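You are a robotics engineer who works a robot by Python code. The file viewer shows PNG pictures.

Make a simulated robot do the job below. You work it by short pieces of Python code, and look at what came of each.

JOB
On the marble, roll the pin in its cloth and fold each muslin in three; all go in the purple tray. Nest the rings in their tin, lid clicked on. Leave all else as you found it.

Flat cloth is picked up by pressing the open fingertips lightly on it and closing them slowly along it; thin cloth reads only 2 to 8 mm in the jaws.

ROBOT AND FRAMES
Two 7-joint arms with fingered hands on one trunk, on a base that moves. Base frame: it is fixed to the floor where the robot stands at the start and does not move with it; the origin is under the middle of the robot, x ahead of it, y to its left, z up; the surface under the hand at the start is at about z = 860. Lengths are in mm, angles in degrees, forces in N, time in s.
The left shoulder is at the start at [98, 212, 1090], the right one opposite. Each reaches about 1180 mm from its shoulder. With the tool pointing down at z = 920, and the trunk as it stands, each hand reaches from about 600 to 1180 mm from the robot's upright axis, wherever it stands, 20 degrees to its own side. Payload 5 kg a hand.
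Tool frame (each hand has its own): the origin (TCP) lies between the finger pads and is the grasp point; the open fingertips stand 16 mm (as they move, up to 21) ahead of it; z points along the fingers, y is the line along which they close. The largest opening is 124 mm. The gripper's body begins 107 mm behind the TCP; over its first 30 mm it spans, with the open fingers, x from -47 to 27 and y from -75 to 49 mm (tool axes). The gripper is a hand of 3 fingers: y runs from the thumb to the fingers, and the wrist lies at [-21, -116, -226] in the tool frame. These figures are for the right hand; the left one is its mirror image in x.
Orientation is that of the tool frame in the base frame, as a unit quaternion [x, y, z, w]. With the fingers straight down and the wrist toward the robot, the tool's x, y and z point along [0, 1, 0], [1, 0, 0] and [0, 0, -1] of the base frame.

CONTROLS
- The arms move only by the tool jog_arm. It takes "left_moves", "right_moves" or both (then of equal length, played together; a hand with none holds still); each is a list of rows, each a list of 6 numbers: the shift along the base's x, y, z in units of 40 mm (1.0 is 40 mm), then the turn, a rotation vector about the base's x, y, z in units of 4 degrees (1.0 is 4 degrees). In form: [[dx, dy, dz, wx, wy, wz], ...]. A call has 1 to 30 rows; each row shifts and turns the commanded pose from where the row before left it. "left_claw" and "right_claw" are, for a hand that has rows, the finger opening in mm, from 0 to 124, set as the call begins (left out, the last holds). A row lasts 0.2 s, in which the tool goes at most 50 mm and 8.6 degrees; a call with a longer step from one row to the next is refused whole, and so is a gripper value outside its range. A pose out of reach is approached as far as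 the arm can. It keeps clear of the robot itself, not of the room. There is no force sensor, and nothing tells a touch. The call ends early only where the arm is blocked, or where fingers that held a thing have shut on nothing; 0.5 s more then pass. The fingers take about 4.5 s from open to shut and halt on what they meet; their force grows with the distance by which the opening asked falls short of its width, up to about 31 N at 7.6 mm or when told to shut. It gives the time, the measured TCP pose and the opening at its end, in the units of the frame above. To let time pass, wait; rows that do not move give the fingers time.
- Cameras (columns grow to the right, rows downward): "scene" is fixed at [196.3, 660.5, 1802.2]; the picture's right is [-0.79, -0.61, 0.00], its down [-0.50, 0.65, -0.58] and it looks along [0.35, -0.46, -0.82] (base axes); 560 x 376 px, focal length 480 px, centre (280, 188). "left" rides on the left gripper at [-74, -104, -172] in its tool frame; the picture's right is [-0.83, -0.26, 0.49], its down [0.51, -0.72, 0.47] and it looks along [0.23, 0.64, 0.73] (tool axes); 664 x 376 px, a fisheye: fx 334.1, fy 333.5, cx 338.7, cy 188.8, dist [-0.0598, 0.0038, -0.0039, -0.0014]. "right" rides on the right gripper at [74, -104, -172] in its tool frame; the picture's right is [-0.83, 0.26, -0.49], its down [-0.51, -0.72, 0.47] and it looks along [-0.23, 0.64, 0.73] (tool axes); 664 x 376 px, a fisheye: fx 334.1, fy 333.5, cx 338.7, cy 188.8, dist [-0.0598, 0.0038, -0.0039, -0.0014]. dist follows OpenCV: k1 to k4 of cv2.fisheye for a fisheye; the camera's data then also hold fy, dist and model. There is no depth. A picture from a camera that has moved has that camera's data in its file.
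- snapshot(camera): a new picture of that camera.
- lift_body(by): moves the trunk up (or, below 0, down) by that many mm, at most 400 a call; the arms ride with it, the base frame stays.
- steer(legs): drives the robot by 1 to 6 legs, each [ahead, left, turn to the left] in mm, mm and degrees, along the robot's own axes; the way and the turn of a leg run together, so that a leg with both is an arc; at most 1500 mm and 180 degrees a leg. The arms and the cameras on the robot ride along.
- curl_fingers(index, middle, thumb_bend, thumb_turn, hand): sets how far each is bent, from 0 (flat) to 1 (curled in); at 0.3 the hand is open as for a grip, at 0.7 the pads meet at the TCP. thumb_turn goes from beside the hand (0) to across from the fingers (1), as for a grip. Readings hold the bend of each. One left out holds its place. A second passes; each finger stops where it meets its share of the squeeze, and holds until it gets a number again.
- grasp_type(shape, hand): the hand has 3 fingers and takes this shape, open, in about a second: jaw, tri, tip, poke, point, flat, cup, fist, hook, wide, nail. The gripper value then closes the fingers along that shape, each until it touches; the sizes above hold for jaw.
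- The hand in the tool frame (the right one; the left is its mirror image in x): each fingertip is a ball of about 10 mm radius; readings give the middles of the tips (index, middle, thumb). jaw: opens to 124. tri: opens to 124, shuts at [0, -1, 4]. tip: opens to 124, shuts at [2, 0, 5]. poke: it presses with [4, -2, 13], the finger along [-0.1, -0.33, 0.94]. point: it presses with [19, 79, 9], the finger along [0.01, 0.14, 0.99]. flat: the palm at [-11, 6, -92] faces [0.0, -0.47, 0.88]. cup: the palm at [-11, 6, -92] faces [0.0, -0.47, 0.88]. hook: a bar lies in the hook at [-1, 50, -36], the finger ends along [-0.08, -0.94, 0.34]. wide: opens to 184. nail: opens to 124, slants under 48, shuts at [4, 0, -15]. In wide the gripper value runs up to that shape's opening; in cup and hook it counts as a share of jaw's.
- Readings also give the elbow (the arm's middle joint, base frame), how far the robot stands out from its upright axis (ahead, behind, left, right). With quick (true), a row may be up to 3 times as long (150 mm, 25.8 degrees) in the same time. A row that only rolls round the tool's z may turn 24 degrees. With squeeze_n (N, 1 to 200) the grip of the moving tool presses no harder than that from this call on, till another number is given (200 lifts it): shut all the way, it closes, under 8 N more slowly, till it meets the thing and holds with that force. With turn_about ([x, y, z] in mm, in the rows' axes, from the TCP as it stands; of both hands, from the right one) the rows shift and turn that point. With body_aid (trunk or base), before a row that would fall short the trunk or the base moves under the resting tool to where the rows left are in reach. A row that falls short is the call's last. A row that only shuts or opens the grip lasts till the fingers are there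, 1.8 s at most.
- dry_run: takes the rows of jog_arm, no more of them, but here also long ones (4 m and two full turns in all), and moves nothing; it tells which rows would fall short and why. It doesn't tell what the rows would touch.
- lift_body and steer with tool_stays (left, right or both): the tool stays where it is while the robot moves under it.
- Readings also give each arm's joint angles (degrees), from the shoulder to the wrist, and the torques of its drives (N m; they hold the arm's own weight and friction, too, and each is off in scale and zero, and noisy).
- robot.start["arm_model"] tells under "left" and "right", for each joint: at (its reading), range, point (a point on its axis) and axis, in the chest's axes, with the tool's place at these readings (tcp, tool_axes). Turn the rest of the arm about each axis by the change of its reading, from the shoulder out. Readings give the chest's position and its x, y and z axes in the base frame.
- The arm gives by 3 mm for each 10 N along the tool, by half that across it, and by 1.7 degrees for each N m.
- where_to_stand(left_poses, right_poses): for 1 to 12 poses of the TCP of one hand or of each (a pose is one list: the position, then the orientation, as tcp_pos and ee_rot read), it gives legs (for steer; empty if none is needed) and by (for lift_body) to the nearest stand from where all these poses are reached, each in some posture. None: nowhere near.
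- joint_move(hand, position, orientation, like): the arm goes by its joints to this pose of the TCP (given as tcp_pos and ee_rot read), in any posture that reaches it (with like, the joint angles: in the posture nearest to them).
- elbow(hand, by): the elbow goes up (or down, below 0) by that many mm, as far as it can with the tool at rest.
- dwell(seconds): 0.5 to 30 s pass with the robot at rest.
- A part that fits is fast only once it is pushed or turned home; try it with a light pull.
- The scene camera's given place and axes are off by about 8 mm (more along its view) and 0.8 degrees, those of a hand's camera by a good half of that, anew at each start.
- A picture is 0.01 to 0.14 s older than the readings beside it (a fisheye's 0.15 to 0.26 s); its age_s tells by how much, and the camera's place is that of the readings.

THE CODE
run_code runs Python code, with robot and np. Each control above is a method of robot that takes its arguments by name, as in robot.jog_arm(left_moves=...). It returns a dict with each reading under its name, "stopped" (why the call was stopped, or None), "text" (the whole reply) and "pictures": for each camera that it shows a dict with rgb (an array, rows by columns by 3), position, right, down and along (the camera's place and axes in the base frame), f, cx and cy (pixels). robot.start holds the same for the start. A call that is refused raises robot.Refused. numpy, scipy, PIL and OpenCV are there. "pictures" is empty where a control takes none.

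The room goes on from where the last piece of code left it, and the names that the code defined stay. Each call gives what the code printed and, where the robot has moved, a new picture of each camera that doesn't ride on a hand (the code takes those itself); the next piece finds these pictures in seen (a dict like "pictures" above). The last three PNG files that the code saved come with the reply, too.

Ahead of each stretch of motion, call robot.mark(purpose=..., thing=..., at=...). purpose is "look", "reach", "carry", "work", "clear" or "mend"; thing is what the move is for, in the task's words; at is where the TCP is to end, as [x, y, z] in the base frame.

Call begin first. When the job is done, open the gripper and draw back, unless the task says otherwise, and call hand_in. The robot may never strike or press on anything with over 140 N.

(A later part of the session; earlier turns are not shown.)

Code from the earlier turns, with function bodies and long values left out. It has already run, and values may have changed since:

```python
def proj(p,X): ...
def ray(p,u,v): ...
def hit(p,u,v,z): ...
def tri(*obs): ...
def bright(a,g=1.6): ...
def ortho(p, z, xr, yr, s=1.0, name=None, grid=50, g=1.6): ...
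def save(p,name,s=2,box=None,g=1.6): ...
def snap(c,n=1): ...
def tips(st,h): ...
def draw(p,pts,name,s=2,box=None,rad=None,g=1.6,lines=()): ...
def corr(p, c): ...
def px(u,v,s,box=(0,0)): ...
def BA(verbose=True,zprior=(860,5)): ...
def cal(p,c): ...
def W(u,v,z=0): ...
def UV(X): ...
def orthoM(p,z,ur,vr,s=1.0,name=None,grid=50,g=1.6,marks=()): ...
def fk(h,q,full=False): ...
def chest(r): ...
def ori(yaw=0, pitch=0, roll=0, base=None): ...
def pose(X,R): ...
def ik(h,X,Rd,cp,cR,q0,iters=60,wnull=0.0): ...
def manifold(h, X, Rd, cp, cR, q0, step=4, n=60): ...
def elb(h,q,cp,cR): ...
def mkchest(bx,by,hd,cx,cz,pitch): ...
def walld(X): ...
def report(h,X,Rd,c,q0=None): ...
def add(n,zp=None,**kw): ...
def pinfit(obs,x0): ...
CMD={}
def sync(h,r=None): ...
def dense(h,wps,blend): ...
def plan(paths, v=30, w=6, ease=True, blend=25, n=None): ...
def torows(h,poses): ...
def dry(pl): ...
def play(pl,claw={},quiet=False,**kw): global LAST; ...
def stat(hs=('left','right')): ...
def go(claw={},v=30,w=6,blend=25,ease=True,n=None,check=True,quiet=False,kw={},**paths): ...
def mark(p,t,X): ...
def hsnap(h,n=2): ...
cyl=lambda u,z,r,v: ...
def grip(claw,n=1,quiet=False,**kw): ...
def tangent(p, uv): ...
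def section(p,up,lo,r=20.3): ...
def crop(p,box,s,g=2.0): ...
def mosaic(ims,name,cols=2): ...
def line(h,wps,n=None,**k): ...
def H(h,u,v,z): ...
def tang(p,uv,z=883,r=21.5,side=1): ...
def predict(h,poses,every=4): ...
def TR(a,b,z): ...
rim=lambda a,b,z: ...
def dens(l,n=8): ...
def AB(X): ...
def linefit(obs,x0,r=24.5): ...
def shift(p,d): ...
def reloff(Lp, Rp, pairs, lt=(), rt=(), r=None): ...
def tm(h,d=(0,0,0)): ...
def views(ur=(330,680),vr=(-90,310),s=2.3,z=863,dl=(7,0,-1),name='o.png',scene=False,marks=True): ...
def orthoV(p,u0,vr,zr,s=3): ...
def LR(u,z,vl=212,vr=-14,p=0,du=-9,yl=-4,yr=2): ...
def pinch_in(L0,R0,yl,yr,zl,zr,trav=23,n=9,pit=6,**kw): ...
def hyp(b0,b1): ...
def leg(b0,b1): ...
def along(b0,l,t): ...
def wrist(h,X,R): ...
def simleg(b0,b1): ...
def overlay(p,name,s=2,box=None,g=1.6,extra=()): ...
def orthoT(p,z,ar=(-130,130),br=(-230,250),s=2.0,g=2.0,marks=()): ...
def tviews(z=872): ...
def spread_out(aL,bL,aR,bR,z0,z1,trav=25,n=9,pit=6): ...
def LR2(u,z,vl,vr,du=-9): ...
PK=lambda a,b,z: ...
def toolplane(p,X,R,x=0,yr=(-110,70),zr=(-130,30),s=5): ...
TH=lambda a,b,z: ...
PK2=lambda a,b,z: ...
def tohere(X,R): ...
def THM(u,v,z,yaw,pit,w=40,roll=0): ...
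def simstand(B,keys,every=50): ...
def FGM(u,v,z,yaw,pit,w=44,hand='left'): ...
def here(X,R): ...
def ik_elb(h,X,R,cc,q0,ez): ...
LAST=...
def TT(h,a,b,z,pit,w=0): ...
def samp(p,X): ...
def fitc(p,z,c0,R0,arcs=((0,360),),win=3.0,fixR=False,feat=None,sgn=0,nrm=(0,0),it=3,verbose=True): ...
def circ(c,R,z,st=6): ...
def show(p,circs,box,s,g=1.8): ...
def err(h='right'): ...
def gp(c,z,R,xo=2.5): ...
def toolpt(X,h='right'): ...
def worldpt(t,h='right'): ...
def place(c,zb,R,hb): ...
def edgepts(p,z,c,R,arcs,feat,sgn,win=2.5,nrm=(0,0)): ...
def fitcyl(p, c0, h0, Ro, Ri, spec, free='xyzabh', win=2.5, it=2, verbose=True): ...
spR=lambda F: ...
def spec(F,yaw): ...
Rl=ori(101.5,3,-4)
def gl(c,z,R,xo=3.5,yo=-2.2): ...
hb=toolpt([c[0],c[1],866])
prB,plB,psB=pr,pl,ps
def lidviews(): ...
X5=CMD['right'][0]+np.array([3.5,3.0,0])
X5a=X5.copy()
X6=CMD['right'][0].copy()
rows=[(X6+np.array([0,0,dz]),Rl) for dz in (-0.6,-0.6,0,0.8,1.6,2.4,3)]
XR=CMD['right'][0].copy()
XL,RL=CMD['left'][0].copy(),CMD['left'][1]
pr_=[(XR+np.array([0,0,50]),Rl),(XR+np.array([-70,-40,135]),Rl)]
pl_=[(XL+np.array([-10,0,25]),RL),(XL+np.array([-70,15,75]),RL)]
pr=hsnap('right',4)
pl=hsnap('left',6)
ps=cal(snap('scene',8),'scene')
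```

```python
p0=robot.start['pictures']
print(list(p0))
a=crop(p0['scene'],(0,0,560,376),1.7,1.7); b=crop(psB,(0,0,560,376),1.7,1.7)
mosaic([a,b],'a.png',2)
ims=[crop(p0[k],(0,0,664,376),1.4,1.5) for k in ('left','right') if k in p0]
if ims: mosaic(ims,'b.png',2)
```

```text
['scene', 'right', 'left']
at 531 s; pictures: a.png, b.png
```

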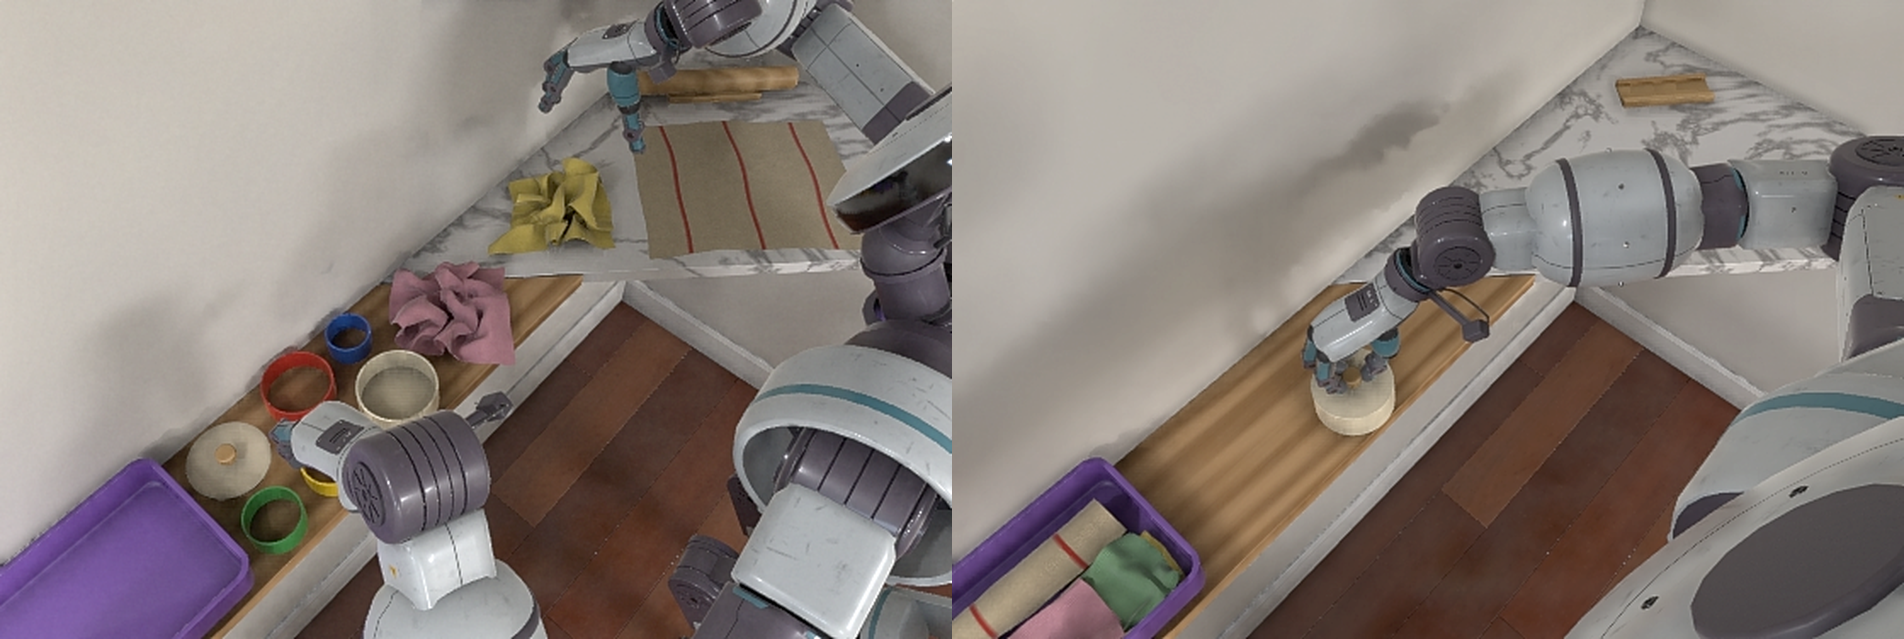

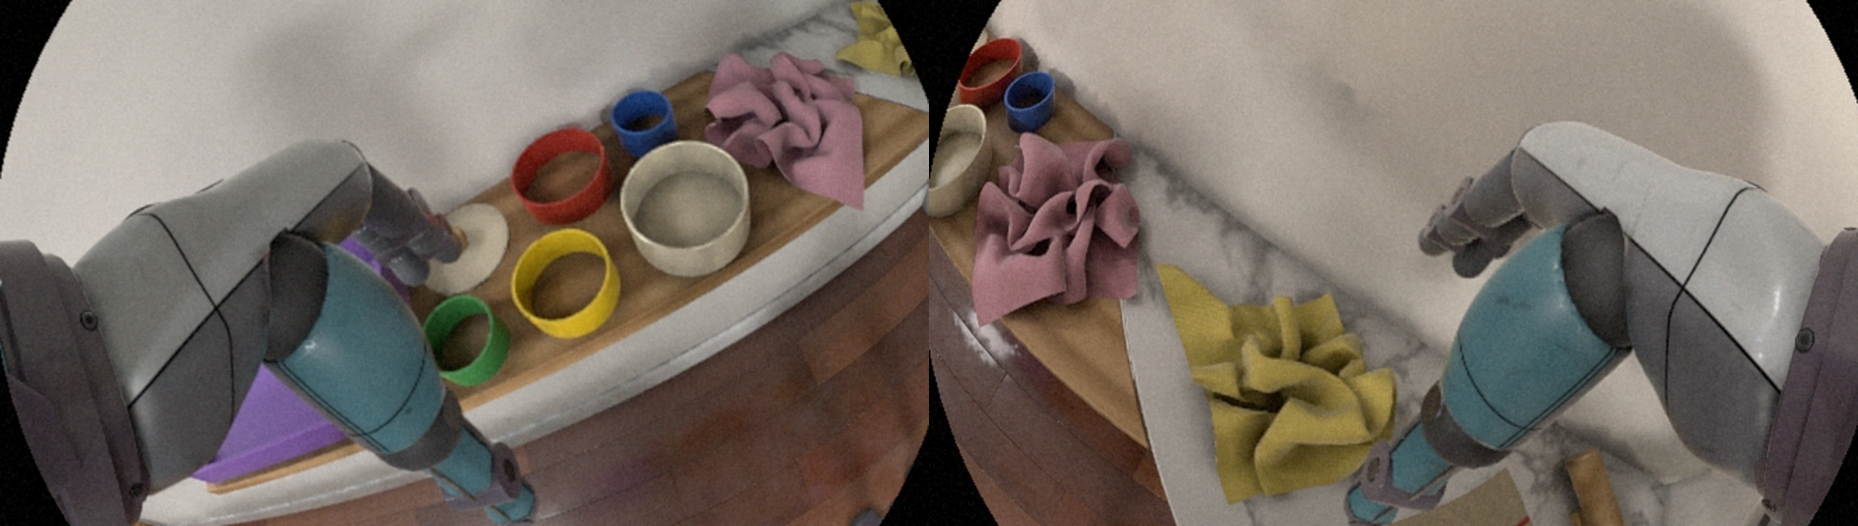

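Request:
hand_in()

```text
Handed in.
```

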